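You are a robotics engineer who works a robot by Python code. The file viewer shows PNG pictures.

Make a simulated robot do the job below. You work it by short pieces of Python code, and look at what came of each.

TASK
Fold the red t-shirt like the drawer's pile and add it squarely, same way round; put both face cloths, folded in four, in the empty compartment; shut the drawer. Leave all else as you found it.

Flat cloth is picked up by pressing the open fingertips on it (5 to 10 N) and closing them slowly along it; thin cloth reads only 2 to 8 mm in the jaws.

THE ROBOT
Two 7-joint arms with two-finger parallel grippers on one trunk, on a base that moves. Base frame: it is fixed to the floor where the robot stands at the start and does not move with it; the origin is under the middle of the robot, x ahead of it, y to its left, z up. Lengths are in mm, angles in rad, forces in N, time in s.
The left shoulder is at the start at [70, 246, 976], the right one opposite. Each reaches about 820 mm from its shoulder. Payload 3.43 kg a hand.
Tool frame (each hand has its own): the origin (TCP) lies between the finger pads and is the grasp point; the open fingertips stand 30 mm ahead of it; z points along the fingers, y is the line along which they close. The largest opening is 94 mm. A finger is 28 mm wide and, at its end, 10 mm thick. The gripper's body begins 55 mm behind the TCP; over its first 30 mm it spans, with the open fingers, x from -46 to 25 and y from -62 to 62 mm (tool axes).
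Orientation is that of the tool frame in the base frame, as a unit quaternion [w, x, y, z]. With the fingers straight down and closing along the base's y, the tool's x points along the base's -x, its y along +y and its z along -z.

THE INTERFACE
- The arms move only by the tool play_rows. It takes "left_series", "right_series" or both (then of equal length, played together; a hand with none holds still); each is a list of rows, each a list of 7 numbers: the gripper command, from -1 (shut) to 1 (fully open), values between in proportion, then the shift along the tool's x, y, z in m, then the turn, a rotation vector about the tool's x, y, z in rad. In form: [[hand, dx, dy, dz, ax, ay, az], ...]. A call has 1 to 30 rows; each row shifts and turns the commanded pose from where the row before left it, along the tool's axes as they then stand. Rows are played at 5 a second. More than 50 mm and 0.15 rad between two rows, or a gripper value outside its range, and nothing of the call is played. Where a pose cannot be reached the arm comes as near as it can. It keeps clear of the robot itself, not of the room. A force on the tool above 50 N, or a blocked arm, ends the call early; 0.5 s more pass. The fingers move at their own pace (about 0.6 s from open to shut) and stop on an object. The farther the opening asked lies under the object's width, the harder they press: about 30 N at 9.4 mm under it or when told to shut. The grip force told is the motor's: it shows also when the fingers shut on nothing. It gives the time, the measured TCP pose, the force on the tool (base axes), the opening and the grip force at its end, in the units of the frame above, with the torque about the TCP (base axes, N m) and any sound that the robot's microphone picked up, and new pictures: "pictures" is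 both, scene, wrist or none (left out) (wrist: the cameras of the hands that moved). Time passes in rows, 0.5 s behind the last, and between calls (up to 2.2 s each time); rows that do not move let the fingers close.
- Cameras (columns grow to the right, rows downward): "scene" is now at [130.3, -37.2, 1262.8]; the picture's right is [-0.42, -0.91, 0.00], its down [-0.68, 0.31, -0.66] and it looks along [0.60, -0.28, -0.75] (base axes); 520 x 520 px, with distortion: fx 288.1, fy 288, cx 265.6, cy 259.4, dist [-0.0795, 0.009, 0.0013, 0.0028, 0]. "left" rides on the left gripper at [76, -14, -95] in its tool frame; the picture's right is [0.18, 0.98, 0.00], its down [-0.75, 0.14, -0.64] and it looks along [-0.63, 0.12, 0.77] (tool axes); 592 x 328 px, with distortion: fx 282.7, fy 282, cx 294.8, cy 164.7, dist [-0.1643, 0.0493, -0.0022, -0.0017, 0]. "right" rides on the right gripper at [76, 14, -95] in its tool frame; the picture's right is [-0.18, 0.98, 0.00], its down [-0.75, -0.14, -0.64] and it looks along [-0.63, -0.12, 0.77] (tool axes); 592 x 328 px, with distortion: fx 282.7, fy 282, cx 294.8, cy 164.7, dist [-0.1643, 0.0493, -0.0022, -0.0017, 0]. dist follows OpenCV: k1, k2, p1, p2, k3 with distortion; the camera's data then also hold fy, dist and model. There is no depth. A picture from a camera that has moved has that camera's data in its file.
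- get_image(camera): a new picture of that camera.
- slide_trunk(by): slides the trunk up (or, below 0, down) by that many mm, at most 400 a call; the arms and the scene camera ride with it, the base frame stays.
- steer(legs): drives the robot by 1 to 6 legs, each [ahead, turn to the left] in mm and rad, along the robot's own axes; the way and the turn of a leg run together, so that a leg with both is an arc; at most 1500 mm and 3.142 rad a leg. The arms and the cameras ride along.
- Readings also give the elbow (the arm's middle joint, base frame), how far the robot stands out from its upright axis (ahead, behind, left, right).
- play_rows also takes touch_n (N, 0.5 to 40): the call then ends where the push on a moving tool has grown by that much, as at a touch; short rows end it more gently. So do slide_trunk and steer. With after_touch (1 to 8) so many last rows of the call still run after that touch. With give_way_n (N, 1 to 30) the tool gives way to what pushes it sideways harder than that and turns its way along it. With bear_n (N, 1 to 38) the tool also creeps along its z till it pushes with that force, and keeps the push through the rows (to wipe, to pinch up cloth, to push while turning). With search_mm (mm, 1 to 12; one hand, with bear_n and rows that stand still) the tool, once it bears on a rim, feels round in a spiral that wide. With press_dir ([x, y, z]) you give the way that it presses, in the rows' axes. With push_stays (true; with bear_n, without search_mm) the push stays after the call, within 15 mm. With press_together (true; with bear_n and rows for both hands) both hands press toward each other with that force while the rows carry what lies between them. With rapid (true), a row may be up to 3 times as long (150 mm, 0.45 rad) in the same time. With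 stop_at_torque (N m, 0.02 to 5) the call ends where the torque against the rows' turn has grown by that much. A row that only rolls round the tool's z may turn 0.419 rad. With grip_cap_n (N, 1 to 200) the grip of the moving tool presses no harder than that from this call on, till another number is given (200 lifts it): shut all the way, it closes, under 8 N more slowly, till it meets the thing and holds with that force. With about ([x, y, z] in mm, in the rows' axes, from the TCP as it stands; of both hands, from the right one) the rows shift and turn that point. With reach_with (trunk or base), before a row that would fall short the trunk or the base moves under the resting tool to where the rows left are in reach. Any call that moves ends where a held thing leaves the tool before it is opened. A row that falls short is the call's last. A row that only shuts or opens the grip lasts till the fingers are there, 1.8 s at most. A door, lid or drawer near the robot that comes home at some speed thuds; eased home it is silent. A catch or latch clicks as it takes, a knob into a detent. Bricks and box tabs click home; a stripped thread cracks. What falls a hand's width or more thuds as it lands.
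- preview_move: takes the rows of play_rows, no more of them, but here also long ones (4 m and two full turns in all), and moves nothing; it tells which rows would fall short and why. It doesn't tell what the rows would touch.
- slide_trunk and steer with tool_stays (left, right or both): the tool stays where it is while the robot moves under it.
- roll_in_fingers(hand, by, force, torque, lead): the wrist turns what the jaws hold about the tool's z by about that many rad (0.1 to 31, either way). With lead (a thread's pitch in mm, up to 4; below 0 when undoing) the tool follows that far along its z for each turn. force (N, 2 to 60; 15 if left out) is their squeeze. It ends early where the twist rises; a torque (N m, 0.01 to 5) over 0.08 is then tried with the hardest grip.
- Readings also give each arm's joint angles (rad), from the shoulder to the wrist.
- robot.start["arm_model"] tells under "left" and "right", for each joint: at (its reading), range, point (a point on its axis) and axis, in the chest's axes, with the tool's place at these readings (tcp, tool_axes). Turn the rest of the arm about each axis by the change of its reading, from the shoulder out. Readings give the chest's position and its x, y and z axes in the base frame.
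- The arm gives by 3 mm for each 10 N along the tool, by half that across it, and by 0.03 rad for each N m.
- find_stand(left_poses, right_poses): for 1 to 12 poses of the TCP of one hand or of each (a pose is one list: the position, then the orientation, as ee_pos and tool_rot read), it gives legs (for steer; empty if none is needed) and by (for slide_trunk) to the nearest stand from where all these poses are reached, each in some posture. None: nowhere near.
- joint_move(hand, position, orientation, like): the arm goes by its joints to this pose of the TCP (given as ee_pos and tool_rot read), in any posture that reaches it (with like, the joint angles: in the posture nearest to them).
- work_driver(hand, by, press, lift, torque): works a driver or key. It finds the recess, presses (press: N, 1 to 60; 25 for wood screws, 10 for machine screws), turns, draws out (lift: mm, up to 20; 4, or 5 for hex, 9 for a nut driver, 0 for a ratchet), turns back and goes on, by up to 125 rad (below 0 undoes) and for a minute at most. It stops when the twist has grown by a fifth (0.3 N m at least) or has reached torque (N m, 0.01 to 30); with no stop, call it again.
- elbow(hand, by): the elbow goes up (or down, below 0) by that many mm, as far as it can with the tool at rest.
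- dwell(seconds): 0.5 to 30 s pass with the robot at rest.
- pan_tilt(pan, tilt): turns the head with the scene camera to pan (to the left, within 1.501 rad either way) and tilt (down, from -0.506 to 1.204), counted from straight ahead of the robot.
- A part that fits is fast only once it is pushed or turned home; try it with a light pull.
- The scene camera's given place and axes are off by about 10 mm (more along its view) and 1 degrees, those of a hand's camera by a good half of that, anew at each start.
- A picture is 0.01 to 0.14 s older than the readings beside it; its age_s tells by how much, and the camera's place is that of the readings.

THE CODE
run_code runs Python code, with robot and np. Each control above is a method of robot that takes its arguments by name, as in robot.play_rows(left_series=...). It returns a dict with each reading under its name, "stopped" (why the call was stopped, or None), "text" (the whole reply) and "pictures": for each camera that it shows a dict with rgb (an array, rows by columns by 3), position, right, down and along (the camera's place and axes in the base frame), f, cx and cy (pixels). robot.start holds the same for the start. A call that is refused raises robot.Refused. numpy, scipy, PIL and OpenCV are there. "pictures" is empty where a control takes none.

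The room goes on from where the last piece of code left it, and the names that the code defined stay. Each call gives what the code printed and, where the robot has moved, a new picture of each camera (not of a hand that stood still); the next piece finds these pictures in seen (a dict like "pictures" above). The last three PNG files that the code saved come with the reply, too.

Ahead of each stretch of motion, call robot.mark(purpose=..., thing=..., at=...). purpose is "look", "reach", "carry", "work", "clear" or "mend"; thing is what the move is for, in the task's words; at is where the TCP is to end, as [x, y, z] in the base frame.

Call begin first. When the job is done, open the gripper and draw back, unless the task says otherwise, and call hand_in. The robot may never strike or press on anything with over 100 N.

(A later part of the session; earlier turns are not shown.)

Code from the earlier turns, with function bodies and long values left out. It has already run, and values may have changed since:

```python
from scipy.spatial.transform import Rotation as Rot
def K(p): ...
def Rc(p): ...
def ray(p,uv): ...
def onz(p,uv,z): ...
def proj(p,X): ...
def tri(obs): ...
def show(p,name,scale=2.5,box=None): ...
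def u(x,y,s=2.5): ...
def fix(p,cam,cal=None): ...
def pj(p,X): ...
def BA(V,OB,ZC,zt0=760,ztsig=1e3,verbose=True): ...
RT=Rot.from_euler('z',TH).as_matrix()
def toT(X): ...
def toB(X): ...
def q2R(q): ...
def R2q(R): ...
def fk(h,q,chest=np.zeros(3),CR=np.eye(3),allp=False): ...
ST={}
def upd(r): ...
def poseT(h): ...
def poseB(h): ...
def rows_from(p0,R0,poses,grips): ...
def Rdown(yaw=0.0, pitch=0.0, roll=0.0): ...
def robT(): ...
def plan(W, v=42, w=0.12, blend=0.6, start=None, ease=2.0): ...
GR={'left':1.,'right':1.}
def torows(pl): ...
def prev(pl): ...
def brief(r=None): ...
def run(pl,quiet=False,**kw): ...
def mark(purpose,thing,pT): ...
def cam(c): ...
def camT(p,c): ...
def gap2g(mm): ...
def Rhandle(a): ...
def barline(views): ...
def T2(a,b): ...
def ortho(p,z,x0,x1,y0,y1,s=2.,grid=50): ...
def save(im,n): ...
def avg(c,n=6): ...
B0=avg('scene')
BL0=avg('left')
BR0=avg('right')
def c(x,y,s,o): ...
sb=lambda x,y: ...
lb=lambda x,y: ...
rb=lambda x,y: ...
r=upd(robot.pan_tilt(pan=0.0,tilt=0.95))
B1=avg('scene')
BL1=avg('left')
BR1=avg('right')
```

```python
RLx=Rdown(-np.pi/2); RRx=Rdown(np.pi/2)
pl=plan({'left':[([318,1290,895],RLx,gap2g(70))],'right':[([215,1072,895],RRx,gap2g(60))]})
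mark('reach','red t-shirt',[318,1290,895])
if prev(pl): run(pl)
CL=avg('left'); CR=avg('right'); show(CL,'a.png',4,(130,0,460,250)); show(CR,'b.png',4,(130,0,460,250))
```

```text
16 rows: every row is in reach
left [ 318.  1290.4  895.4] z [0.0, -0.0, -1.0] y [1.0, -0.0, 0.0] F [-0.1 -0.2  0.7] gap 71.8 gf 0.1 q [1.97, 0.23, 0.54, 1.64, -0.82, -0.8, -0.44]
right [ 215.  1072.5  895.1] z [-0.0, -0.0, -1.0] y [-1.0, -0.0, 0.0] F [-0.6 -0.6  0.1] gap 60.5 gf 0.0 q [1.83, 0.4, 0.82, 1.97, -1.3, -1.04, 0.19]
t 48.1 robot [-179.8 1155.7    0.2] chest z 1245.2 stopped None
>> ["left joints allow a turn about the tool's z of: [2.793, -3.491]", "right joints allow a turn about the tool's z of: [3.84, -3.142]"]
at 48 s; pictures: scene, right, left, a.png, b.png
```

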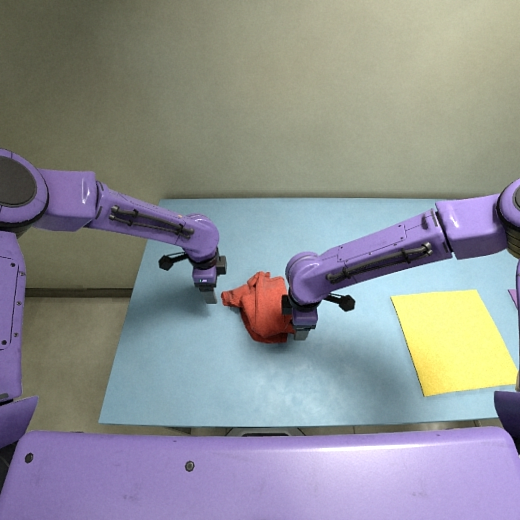

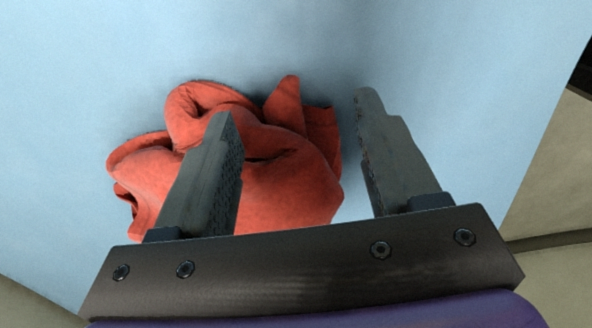

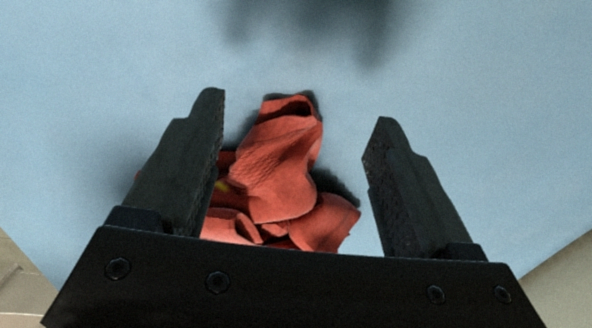

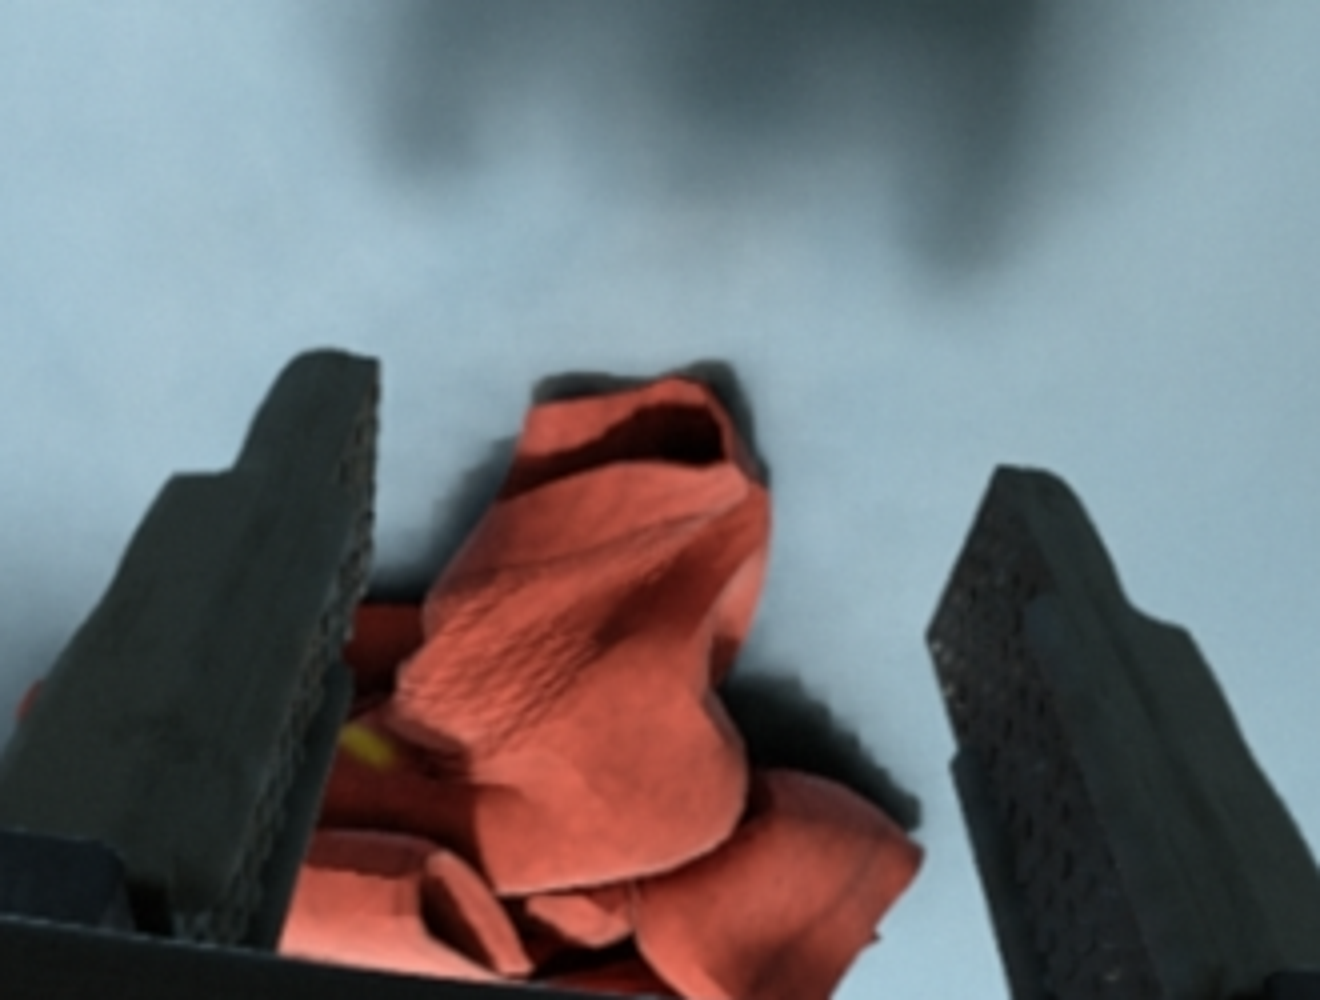

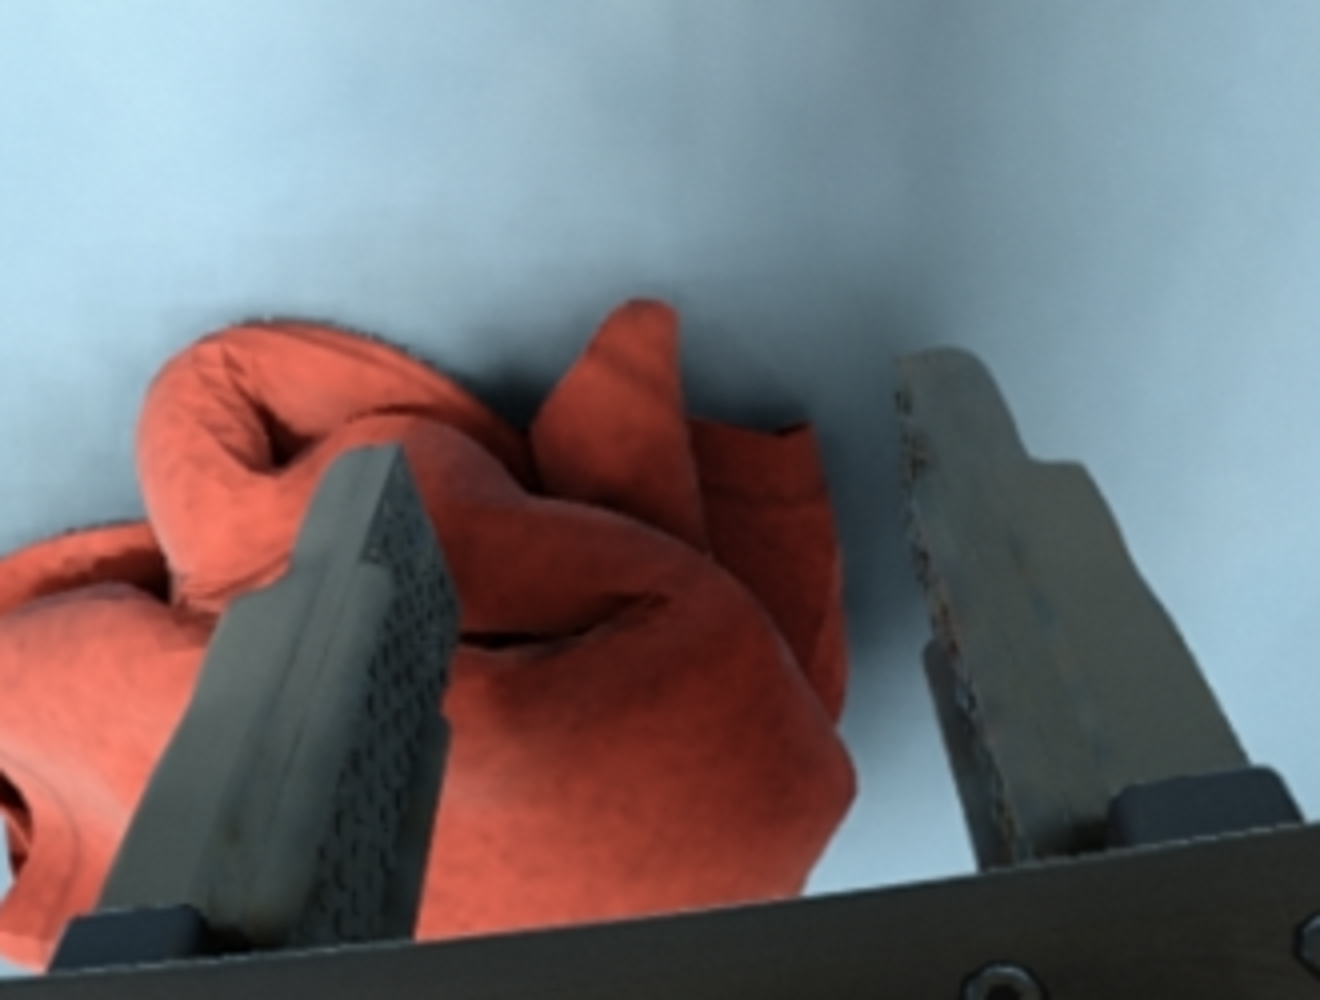

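```python
cl=lambda x,y:c(x,y,4,(130,0))
for z in (802,812): print(z,onz(CR,[cl(650,300),cl(535,435),cl(688,420),cl(808,425),cl(500,425),cl(400,355)],z).round(0).tolist())
print(onz(CL,[cl(530,405),cl(680,380)],802),onz(CL,[cl(490,510),cl(745,480)],825))
print(tri([(CL,cl(530,405)),lb(1083,688)]),tri([(CR,cl(808,425)),sb(942,625),lb(340,25)]),tri([(CR,cl(655,300)),sb(972,510),lb(190,140)]))
```

```text
802 [[216.0, 1073.0, 802.0], [242.0, 1095.0, 802.0], [213.0, 1097.0, 802.0], [191.0, 1103.0, 802.0], [248.0, 1092.0, 802.0], [262.0, 1074.0, 802.0]]
812 [[215.0, 1069.0, 812.0], [240.0, 1090.0, 812.0], [213.0, 1092.0, 812.0], [192.0, 1097.0, 812.0], [245.0, 1087.0, 812.0], [259.0, 1070.0, 812.0]]
[[ 299.2 1267.1  802. ]
 [ 324.2 1276.5  802. ]] [[ 295.4 1259.   825. ]
 [ 335.2 1272.1  825. ]]
(array([ 299.1, 1269.8,  807. ]), [array([-0.2, -0.1]), array([-0.1,  0.1])]) (array([ 192.3, 1098.9,  808.7]), [array([-0.9,  0.3]), array([-0.2,  0.3]), array([-0.7, -0.7])]) (array([ 216.5, 1072.1,  805.5]), [array([-2.7,  1.2]), array([-0.2,  0.1]), array([-0.5, -1.8])])
at 48 s; pictures: none, as the robot has not moved
```

```python
mark('reach','red t-shirt',[317,1262,828])
run(plan({'left':[([317,1264,870],RLx,gap2g(68)),([317,1262,838],RLx,None)],'right':[([225,1080,870],RRx,gap2g(38)),([225,1082,838],RRx,None)]},v=25),quiet=True)
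r=run(plan({'left':[([317,1262,823],RLx,None)],'right':[([225,1082,823],RRx,None)]},v=3,ease=0.5),touch_n=4)
```

```text
left [ 316.3 1262.4  834.4] z [0.0, 0.0, -1.0] y [1.0, 0.01, 0.0] F [-0.1 -0.   0. ] gap 68.8 gf 0.0 q [1.82, 0.11, 0.52, 1.5, -0.84, -0.73, -0.41]
right [ 225.2 1081.8  836.9] z [0.01, 0.01, -1.0] y [-1.0, -0.0, -0.01] F [-0.6 -0.9  2.1] gap 37.5 gf 0.0 q [1.7, 0.32, 0.79, 1.83, -1.4, -0.95, 0.18]
t 51.3 robot [-179.8 1155.7    0.2] chest z 1240.7 stopped stopped in row 4 (right hand): the force on the tool changed by as much as was asked; the commanded pose now lies on the row's line, as far along as the tool got
>> ["left joints allow a turn about the tool's z of: [2.793, -3.316]", "right joints allow a turn about the tool's z of: [3.665, -3.142]", "stopped in row 4 (right hand): the force on the tool changed by as much as was asked; the commanded pose now lies on the row's line, as far along as the tool got"]
at 52 s; pictures: scene, right, left
```

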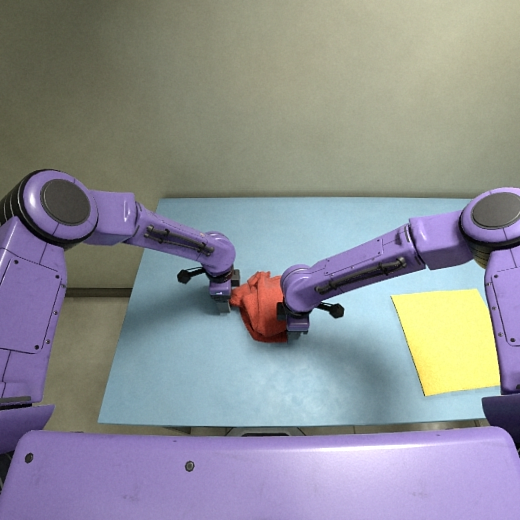

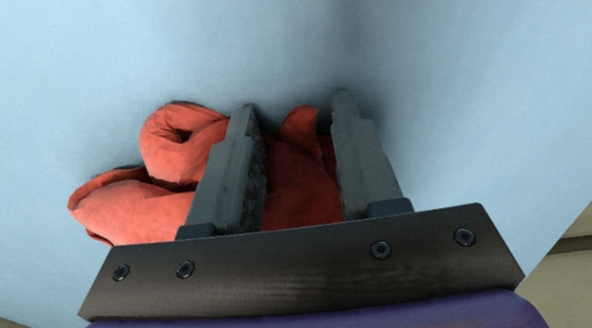

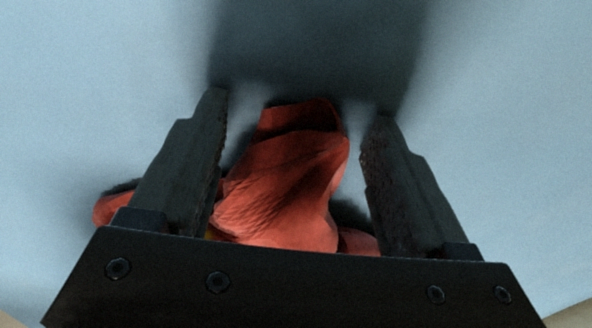

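```python
CR2=avg('right'); show(CR2,'a.png',6,(190,60,400,220)); print(ST['right_wrist_torque'], RT.T@np.array(ST['right_wrist_torque']))
print(proj(CR2,[[225+19,1068,807],[225+29,1068,807],[225-19,1068,807],[225+19,1096,807]]))
```

```text
[0.03, -0.08, -0.01] [ 0.1 -0.  -0. ]
[[251.2 103.3]
 [232.1 106.9]
 [327.7  90. ]
 [265.4 147.5]]
at 52 s; pictures: a.png
```

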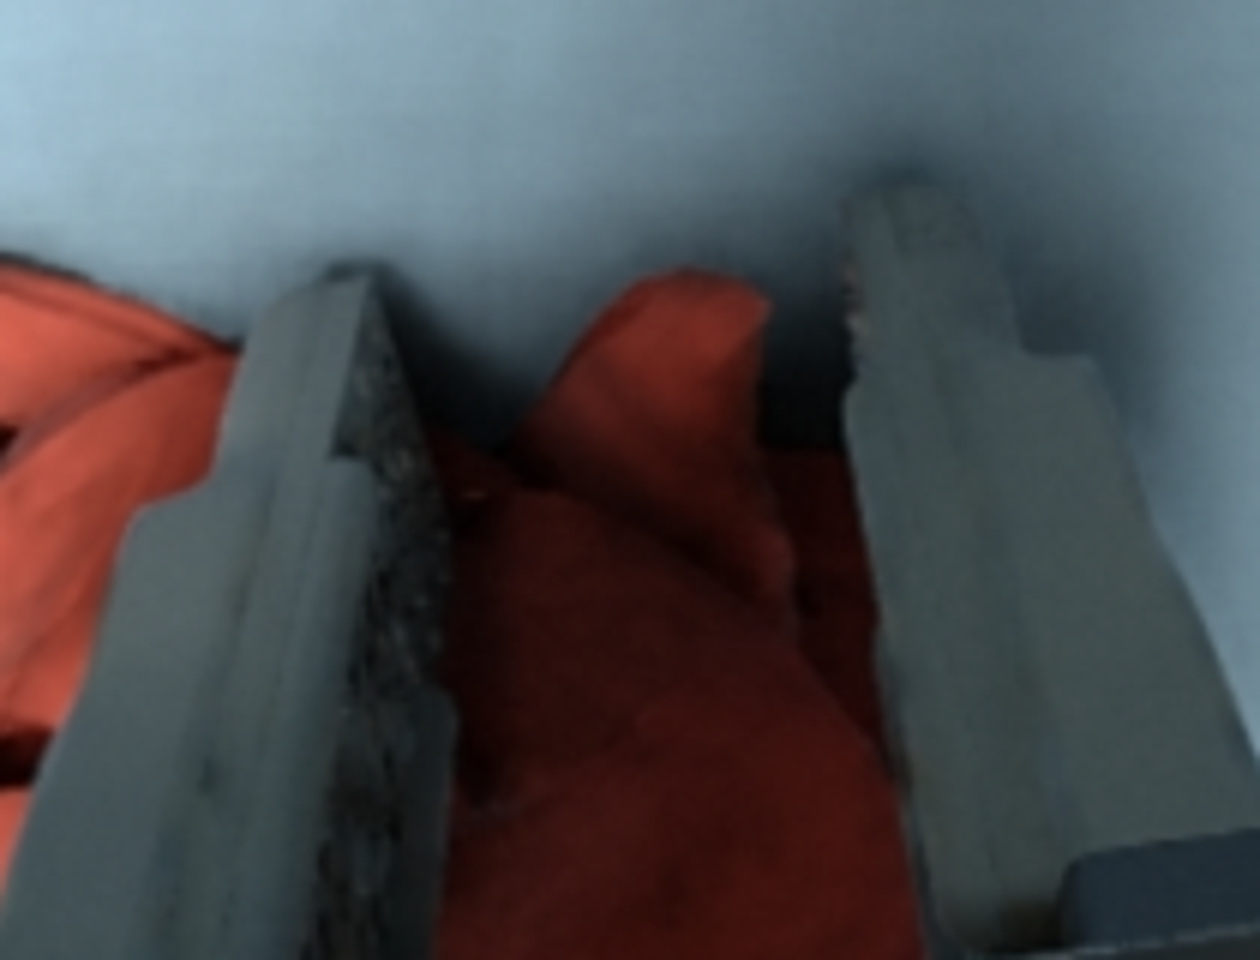

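```python
mark('reach','red t-shirt',[222,1076,829])
r=run(plan({'left':[([317,1262,833],RLx,None),([317,1262,824],RLx,None)],'right':[([222,1076,836],RRx,gap2g(31)),([222,1076,826],RRx,None)]},v=3,ease=0.5,blend=0),touch_n=4)
```

```text
left [ 317.3 1261.9  831.3] z [0.0, 0.0, -1.0] y [1.0, -0.0, 0.0] F [-0.1  0.1  0.2] gap 68.8 gf 0.1 q [1.8, 0.1, 0.52, 1.48, -0.84, -0.73, -0.42]
right [ 222.2 1077.4  836.6] z [0.0, -0.0, -1.0] y [-1.0, -0.0, -0.0] F [0.6 0.6 3.1] gap 30.7 gf 0.6 q [1.71, 0.32, 0.78, 1.83, -1.39, -0.95, 0.18]
t 53.3 robot [-179.8 1155.7    0.2] chest z 1241.1 stopped stopped in row 6 (right hand): the force on the tool changed by as much as was asked; the commanded pose now lies on the row's line, as far along as the tool got
>> ["left joints allow a turn about the tool's z of: [2.793, -3.316]", "right joints allow a turn about the tool's z of: [3.84, -3.142]", "stopped in row 6 (right hand): the force on the tool changed by as much as was asked; the commanded pose now lies on the row's line, as far along as the tool got"]
at 53 s; pictures: scene, right, left
```

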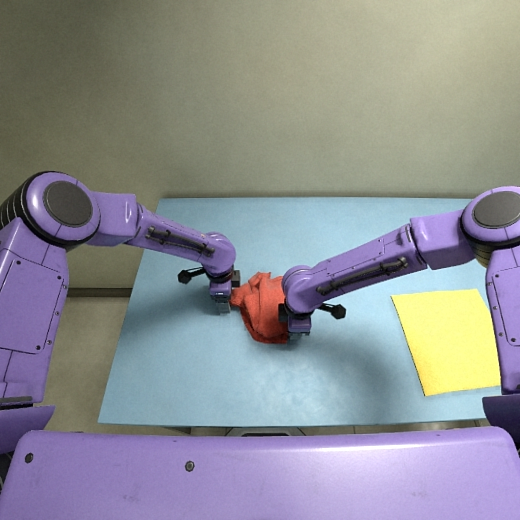

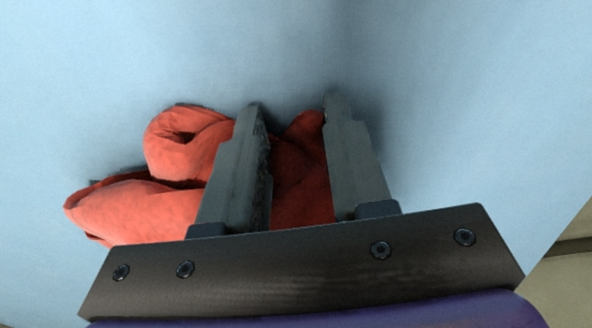

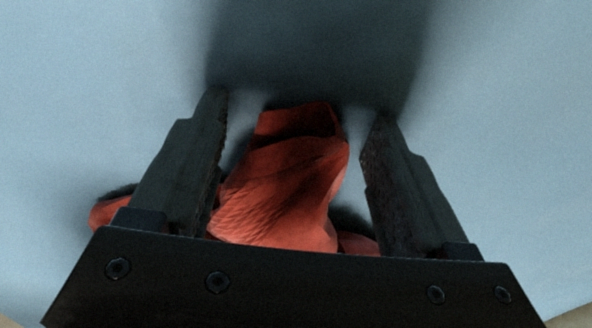

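```python
mark('mend','red t-shirt',[217,1076,830])
run(plan({'left':[([317,1262,830],RLx,None),([317,1262,829],RLx,None)],'right':[([222,1077,847],RRx,gap2g(31)),([216,1076,843],RRx,gap2g(25))]},v=8,ease=0.5,blend=0),quiet=True)
r=run(plan({'right':[([216,1076,826],RRx,None)]},v=4,ease=0.5,blend=0),touch_n=4)
CR2=avg('right'); show(CR2,'a.png',6,(190,60,400,220))
```

```text
left [ 317.5 1261.8  830. ] z [0.0, 0.0, -1.0] y [1.0, -0.0, 0.0] F [-0.3  0.3  0.2] gap 68.8 gf 0.1 q [1.8, 0.1, 0.52, 1.48, -0.84, -0.73, -0.42]
right [ 215.8 1075.6  835.3] z [-0.01, 0.0, -1.0] y [-1.0, 0.0, 0.01] F [ 0.  -0.6  2.6] gap 24.6 gf 0.8 q [1.72, 0.32, 0.76, 1.85, -1.4, -0.93, 0.18]
t 56.2 robot [-179.8 1155.7    0.2] chest z 1241.1 stopped stopped in row 5 (right hand): the force on the tool changed by as much as was asked; the commanded pose now lies on the row's line, as far along as the tool got
>> ["right joints allow a turn about the tool's z of: [3.665, -3.142]", "stopped in row 5 (right hand): the force on the tool changed by as much as was asked; the commanded pose now lies on the row's line, as far along as the tool got"]
at 57 s; pictures: scene, right, a.png
```

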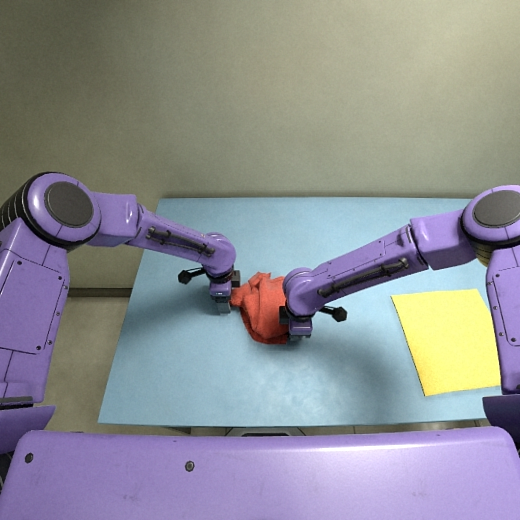

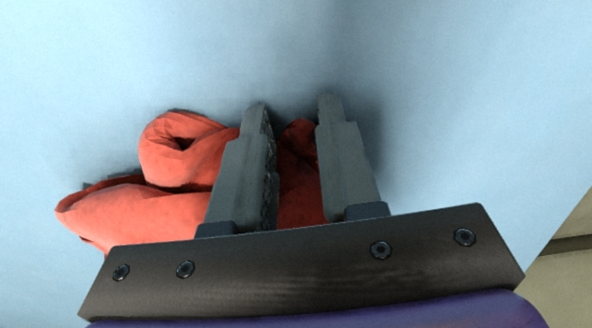

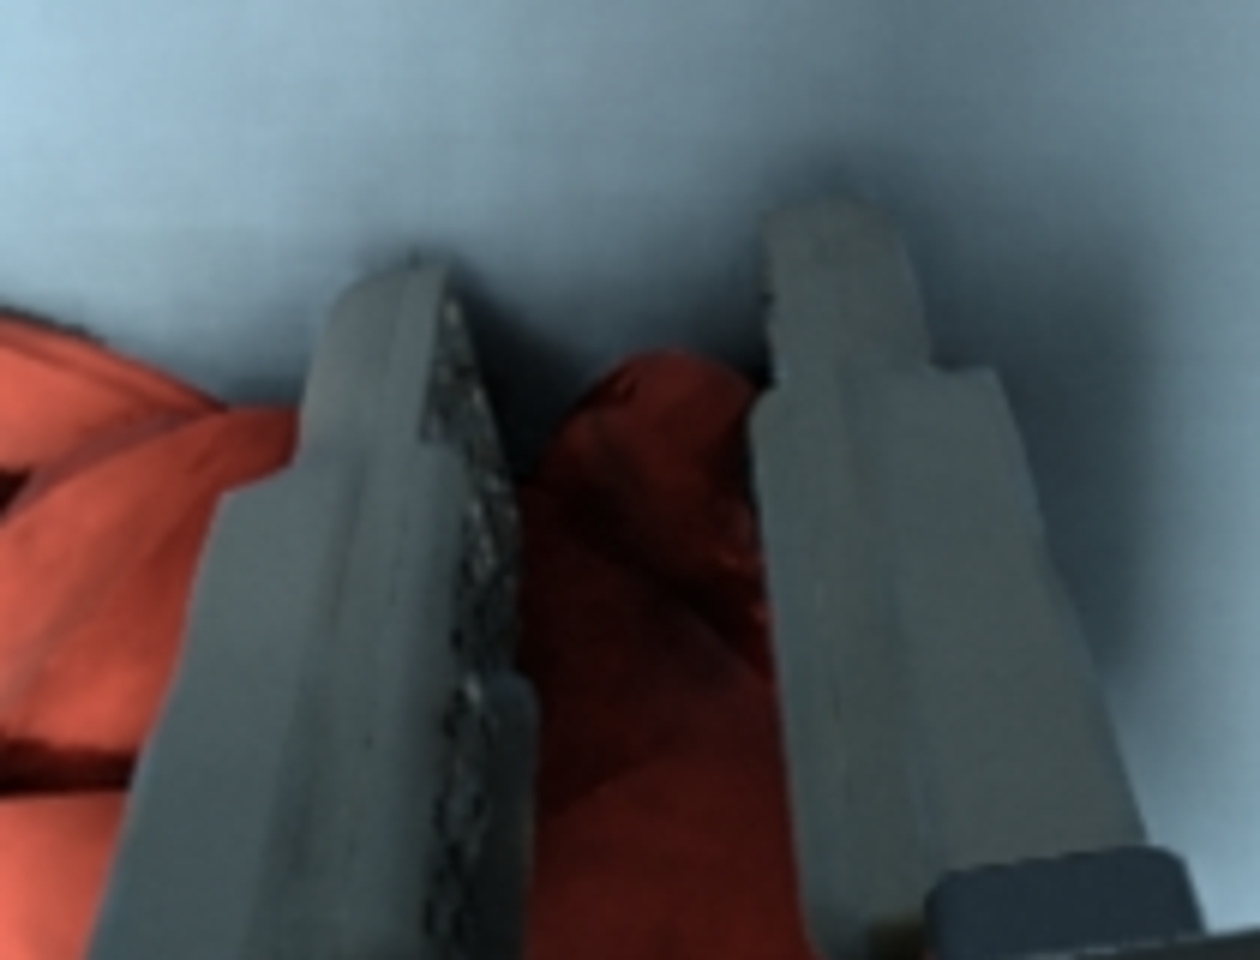

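```python
mark('reach','red t-shirt',[216,1076,835])
gl,gr=GR['left'],GR['right']
r=upd(robot.play_rows(left_series=[[max(-1,gl-(gl+1)*k/5),0,0,0,0,0,0] for k in range(1,7)],right_series=[[max(-1,gr-(gr+1)*k/5),0,0,0,0,0,0] for k in range(1,7)])); GR.update(left=-1,right=-1); brief(r)
mark('work','red t-shirt',[300,1300,980])
pl=plan({'left':[([300,1300,980],RLx,-1)],'right':[([260,1035,980],RRx,-1)]},v=25)
run(pl)
```

```text
left [ 317.9 1261.8  830. ] z [0.0, 0.0, -1.0] y [1.0, -0.0, 0.0] F [-0.4 -0.   0.7] gap 7.2 gf 12.9 q [1.8, 0.1, 0.52, 1.48, -0.84, -0.73, -0.42]
right [ 215.6 1075.4  835. ] z [-0.0, -0.0, -1.0] y [-1.0, 0.0, 0.0] F [ 0.1 -0.1  0.7] gap 2.6 gf 29.5 q [1.72, 0.32, 0.76, 1.85, -1.4, -0.93, 0.19]
t 73.5 robot [-179.8 1155.7    0.2] chest z 1241.2 stopped None
>> ['left_mean force: [-0.13, 0.29, 0.45]', 'right_mean force: [-0.33, -0.29, 0.93]', "left joints allow a turn about the tool's z of: [2.793, -3.316]", "right joints allow a turn about the tool's z of: [3.665, -3.142]"]
left [ 299.6 1300.1  980. ] z [0.0, 0.0, -1.0] y [1.0, -0.0, 0.0] F [-0.4 -0.1 -0.8] gap 7.2 gf 12.5 q [2.24, 0.32, 0.55, 1.83, -0.7, -0.92, -0.43]
right [ 260.  1035.   980.2] z [0.01, 0.0, -1.0] y [-1.0, 0.0, -0.01] F [-0.1 -0.  -0.2] gap 2.6 gf 29.6 q [2.05, 0.56, 0.84, 1.98, -1.02, -1.18, -0.03]
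t 76.1 robot [-179.8 1155.7    0.2] chest z 1240.2 stopped None
>> ["left joints allow a turn about the tool's z of: [2.967, -3.142]", "right joints allow a turn about the tool's z of: [4.189, -3.142]"]
at 76 s; pictures: scene, right, left
```

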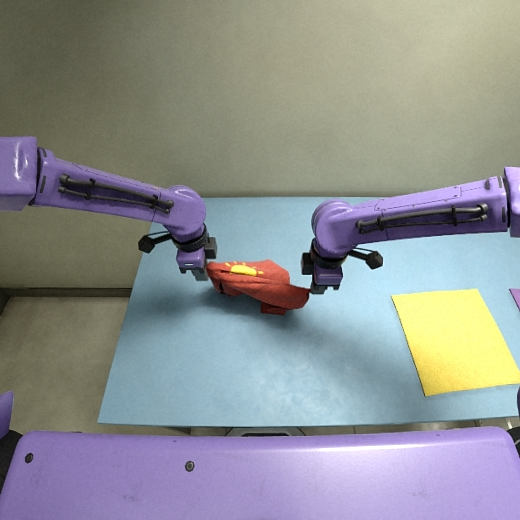

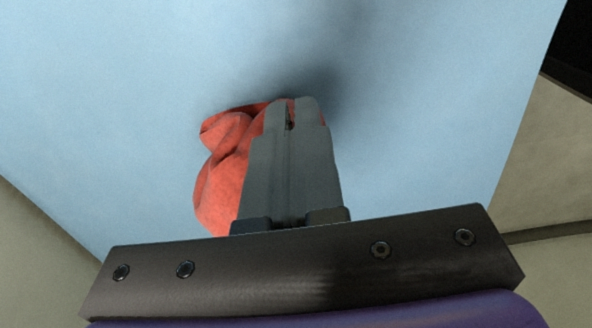

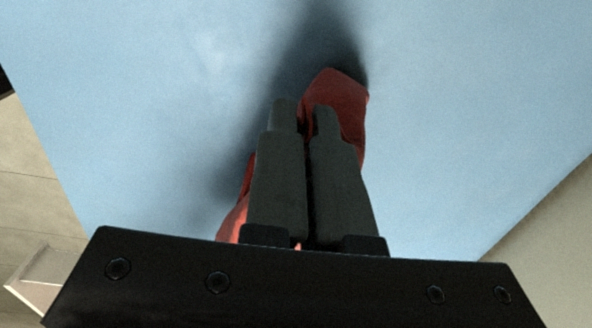

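```python
E=avg('scene',3); show(E,'a.png',8,(180,230,340,340))
```

```text
at 77 s; pictures: a.png
```

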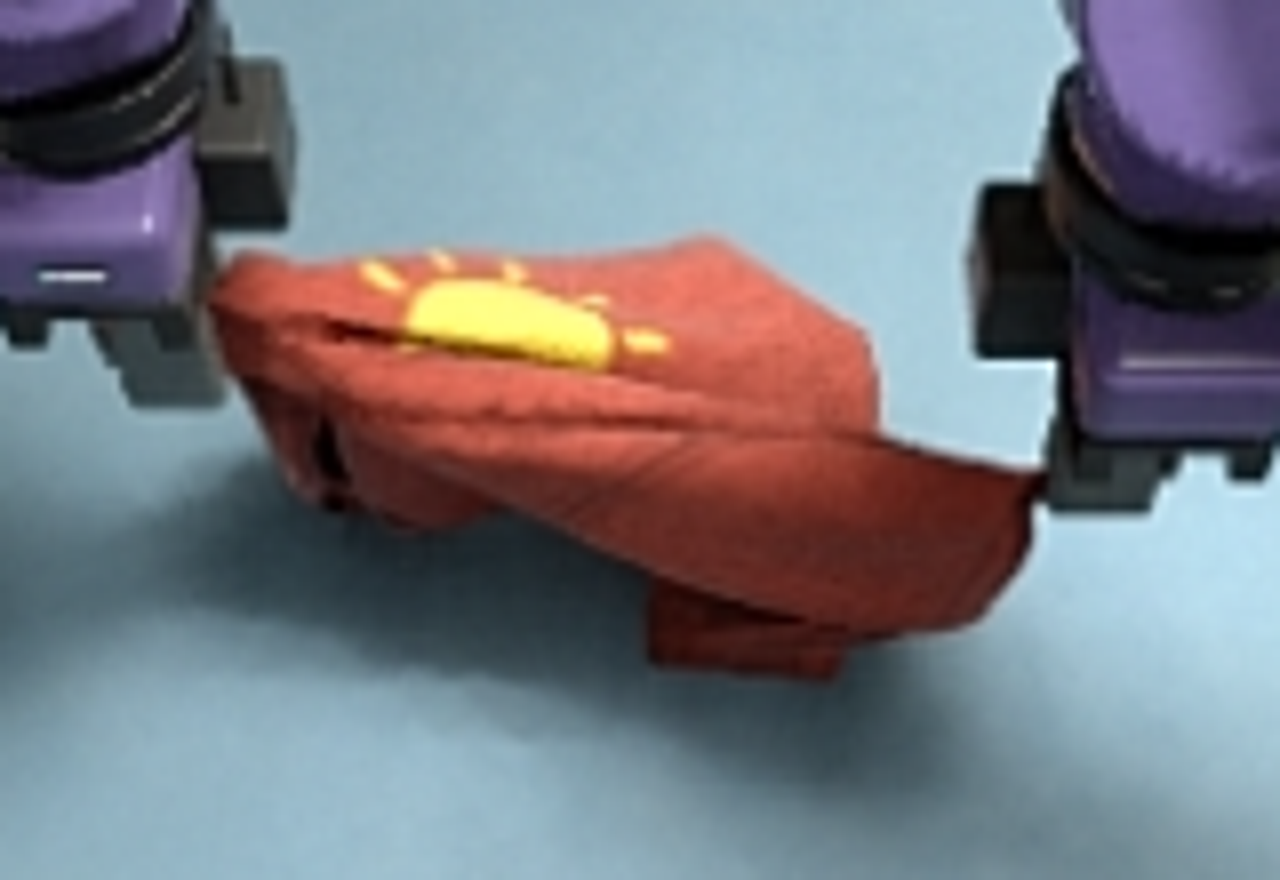

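```python
mark('work','red t-shirt',[350,1295,1290])
pl=plan({'left':[([350,1295,1290],RLx,-1)],'right':[([350,1035,1290],RRx,-1)]},v=30)
if prev(pl): run(pl)
E=avg('scene',2); show(E,'a.png',5,(140,100,400,360))
```

```text
13 rows: every row is in reach
left [ 350.1 1295.2 1290.3] z [0.0, 0.0, -1.0] y [1.0, -0.0, 0.0] F [-0.4  0.2 -0.5] gap 7.2 gf 12.5 q [2.58, 0.28, 0.72, 1.32, 0.03, -1.85, -0.41]
right [ 351.  1036.5 1289.4] z [-0.0, -0.0, -1.0] y [-1.0, 0.0, 0.0] F [-0.4  0.2 -0.3] gap 2.6 gf 30.0 q [2.4, 0.38, 1.03, 1.3, -0.14, -2.02, -0.15]
t 80.0 robot [-179.8 1155.7    0.2] chest z 1241.1 stopped None
>> ["left joints allow a turn about the tool's z of: [3.491, -3.665]", "right joints allow a turn about the tool's z of: [3.84, -3.665]"]
at 81 s; pictures: scene, right, left, a.png
```

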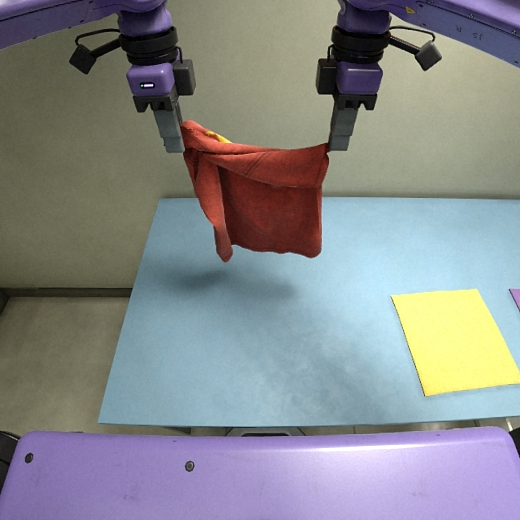

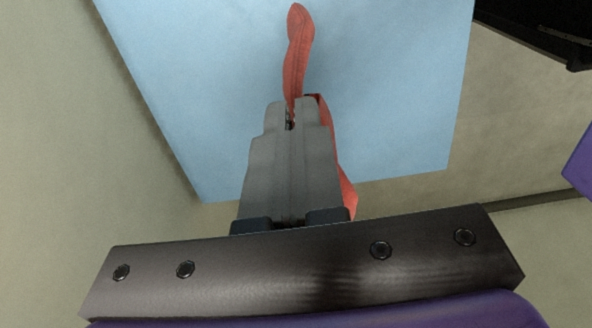

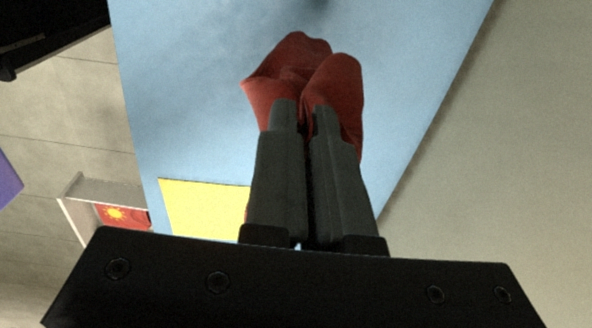

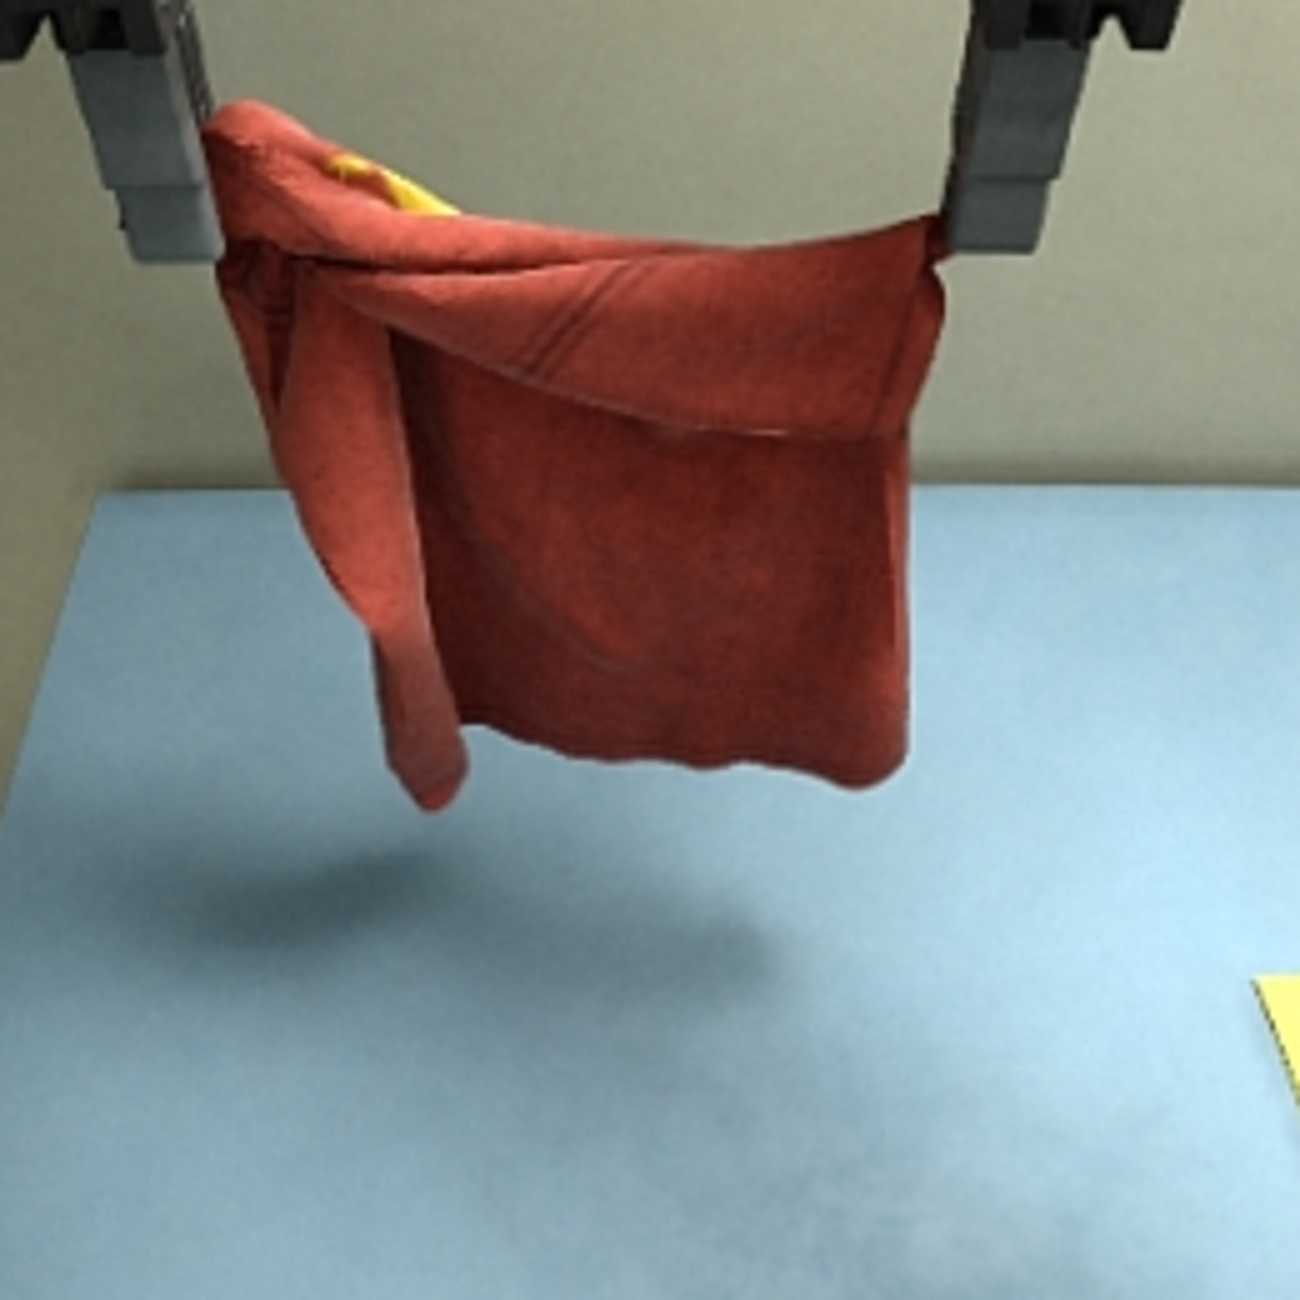

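```python
ER=cam('right'); EL=cam('left'); ce=lambda x,y:c(x,y,5,(140,100))
print(tri([(E,ce(865,790)),(ER,(298,3))]))
print(tri([(E,ce(432,812)),(EL,(243,82))]),tri([(E,ce(432,812)),(EL,(298,32))]),tri([(E,ce(432,812)),(ER,(356,210))]))
def onx(p,uv,x):
    d=ray(p,uv); o=p['position']; return o+d*((x-o[0])/d[:,0])[:,None]
print(onx(E,[ce(865,790),ce(650,762),ce(470,725),ce(905,437),ce(640,258),ce(530,375)],350))
def lean(R,dirn,a):
    d=np.array([np.cos(dirn),np.sin(dirn),0]); ax=np.cross([0,0,-1.],d); return Rot.from_rotvec(ax*a).as_matrix()@R
def pair(cn,ang,half):
    e=np.array([-np.sin(ang),np.cos(ang),0]); return np.array(cn)+half*e,np.array(cn)-half*e
W={'left':[],'right':[]}
for cn,ang,ll,lr in [((320,1260,1280),-30,0,0),((290,1360,1265),-60,0,0.2),((270,1430,1235),-88,0.0,0.35),((270,1380,1150),-90,0.1,0.3),((270,1200,975),-90,0.35,0.1),((270,1030,845),-90,0.55,0.0)]:
    a=np.radians(ang); pl_,pr_=pair(cn,a,129)
    W['left'].append((pl_,lean(Rdown(-np.pi/2+a),np.radians(-35),ll),-1)); W['right'].append((pr_,lean(Rdown(np.pi/2+a),np.radians(70),lr),-1))
pl=plan(W,v=32,w=0.1); prev(pl)
```

```text
(array([ 343.5, 1032.8,  959. ]), [array([1.8, 0.9]), array([-1. ,  3.6])])
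(array([ 292.2, 1223.2, 1036.2]), [array([ 5.2, -4.5]), array([ -5.5, -10.3])]) (array([ 366. , 1253.9,  913.1]), [array([-0.2,  0.2]), array([0.1, 0.4])]) (array([ 278.9, 1248.6, 1104.5]), [array([-12.2, -19.8]), array([ 16.9, -26.3])])
[[ 350.  1035.9  953.7]
 [ 350.  1141.3  977.4]
 [ 350.  1224.2 1006.6]
 [ 350.  1050.5 1175.3]
 [ 350.  1147.8 1250.5]
 [ 350.  1185.9 1203.8]]
36 rows: every row is in reach
at 81 s; pictures: scene
```

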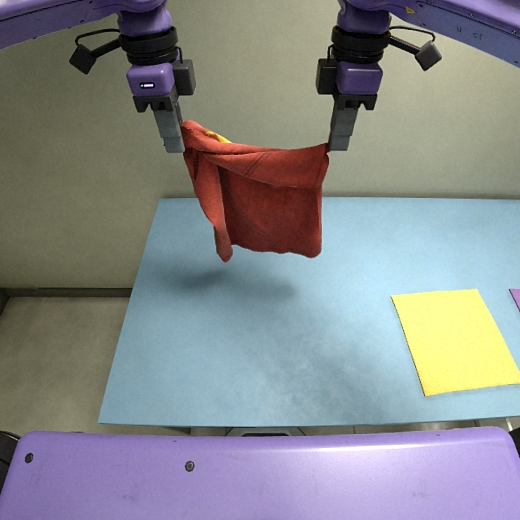

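```python
ER=avg('right',3); EL=avg('left',3); E=avg('scene',6)
def gam(im,g=0.6): return (255*(im/255.)**g).astype('u1')
show(gam(ER['rgb']),'a.png',5,(220,0,400,230)); show(gam(EL['rgb']),'b.png',5,(210,10,400,240)); show(gam(E['rgb'],.7),'c.png',8,(170,110,340,270))
```

```text
at 81 s; pictures: a.png, b.png, c.png
```

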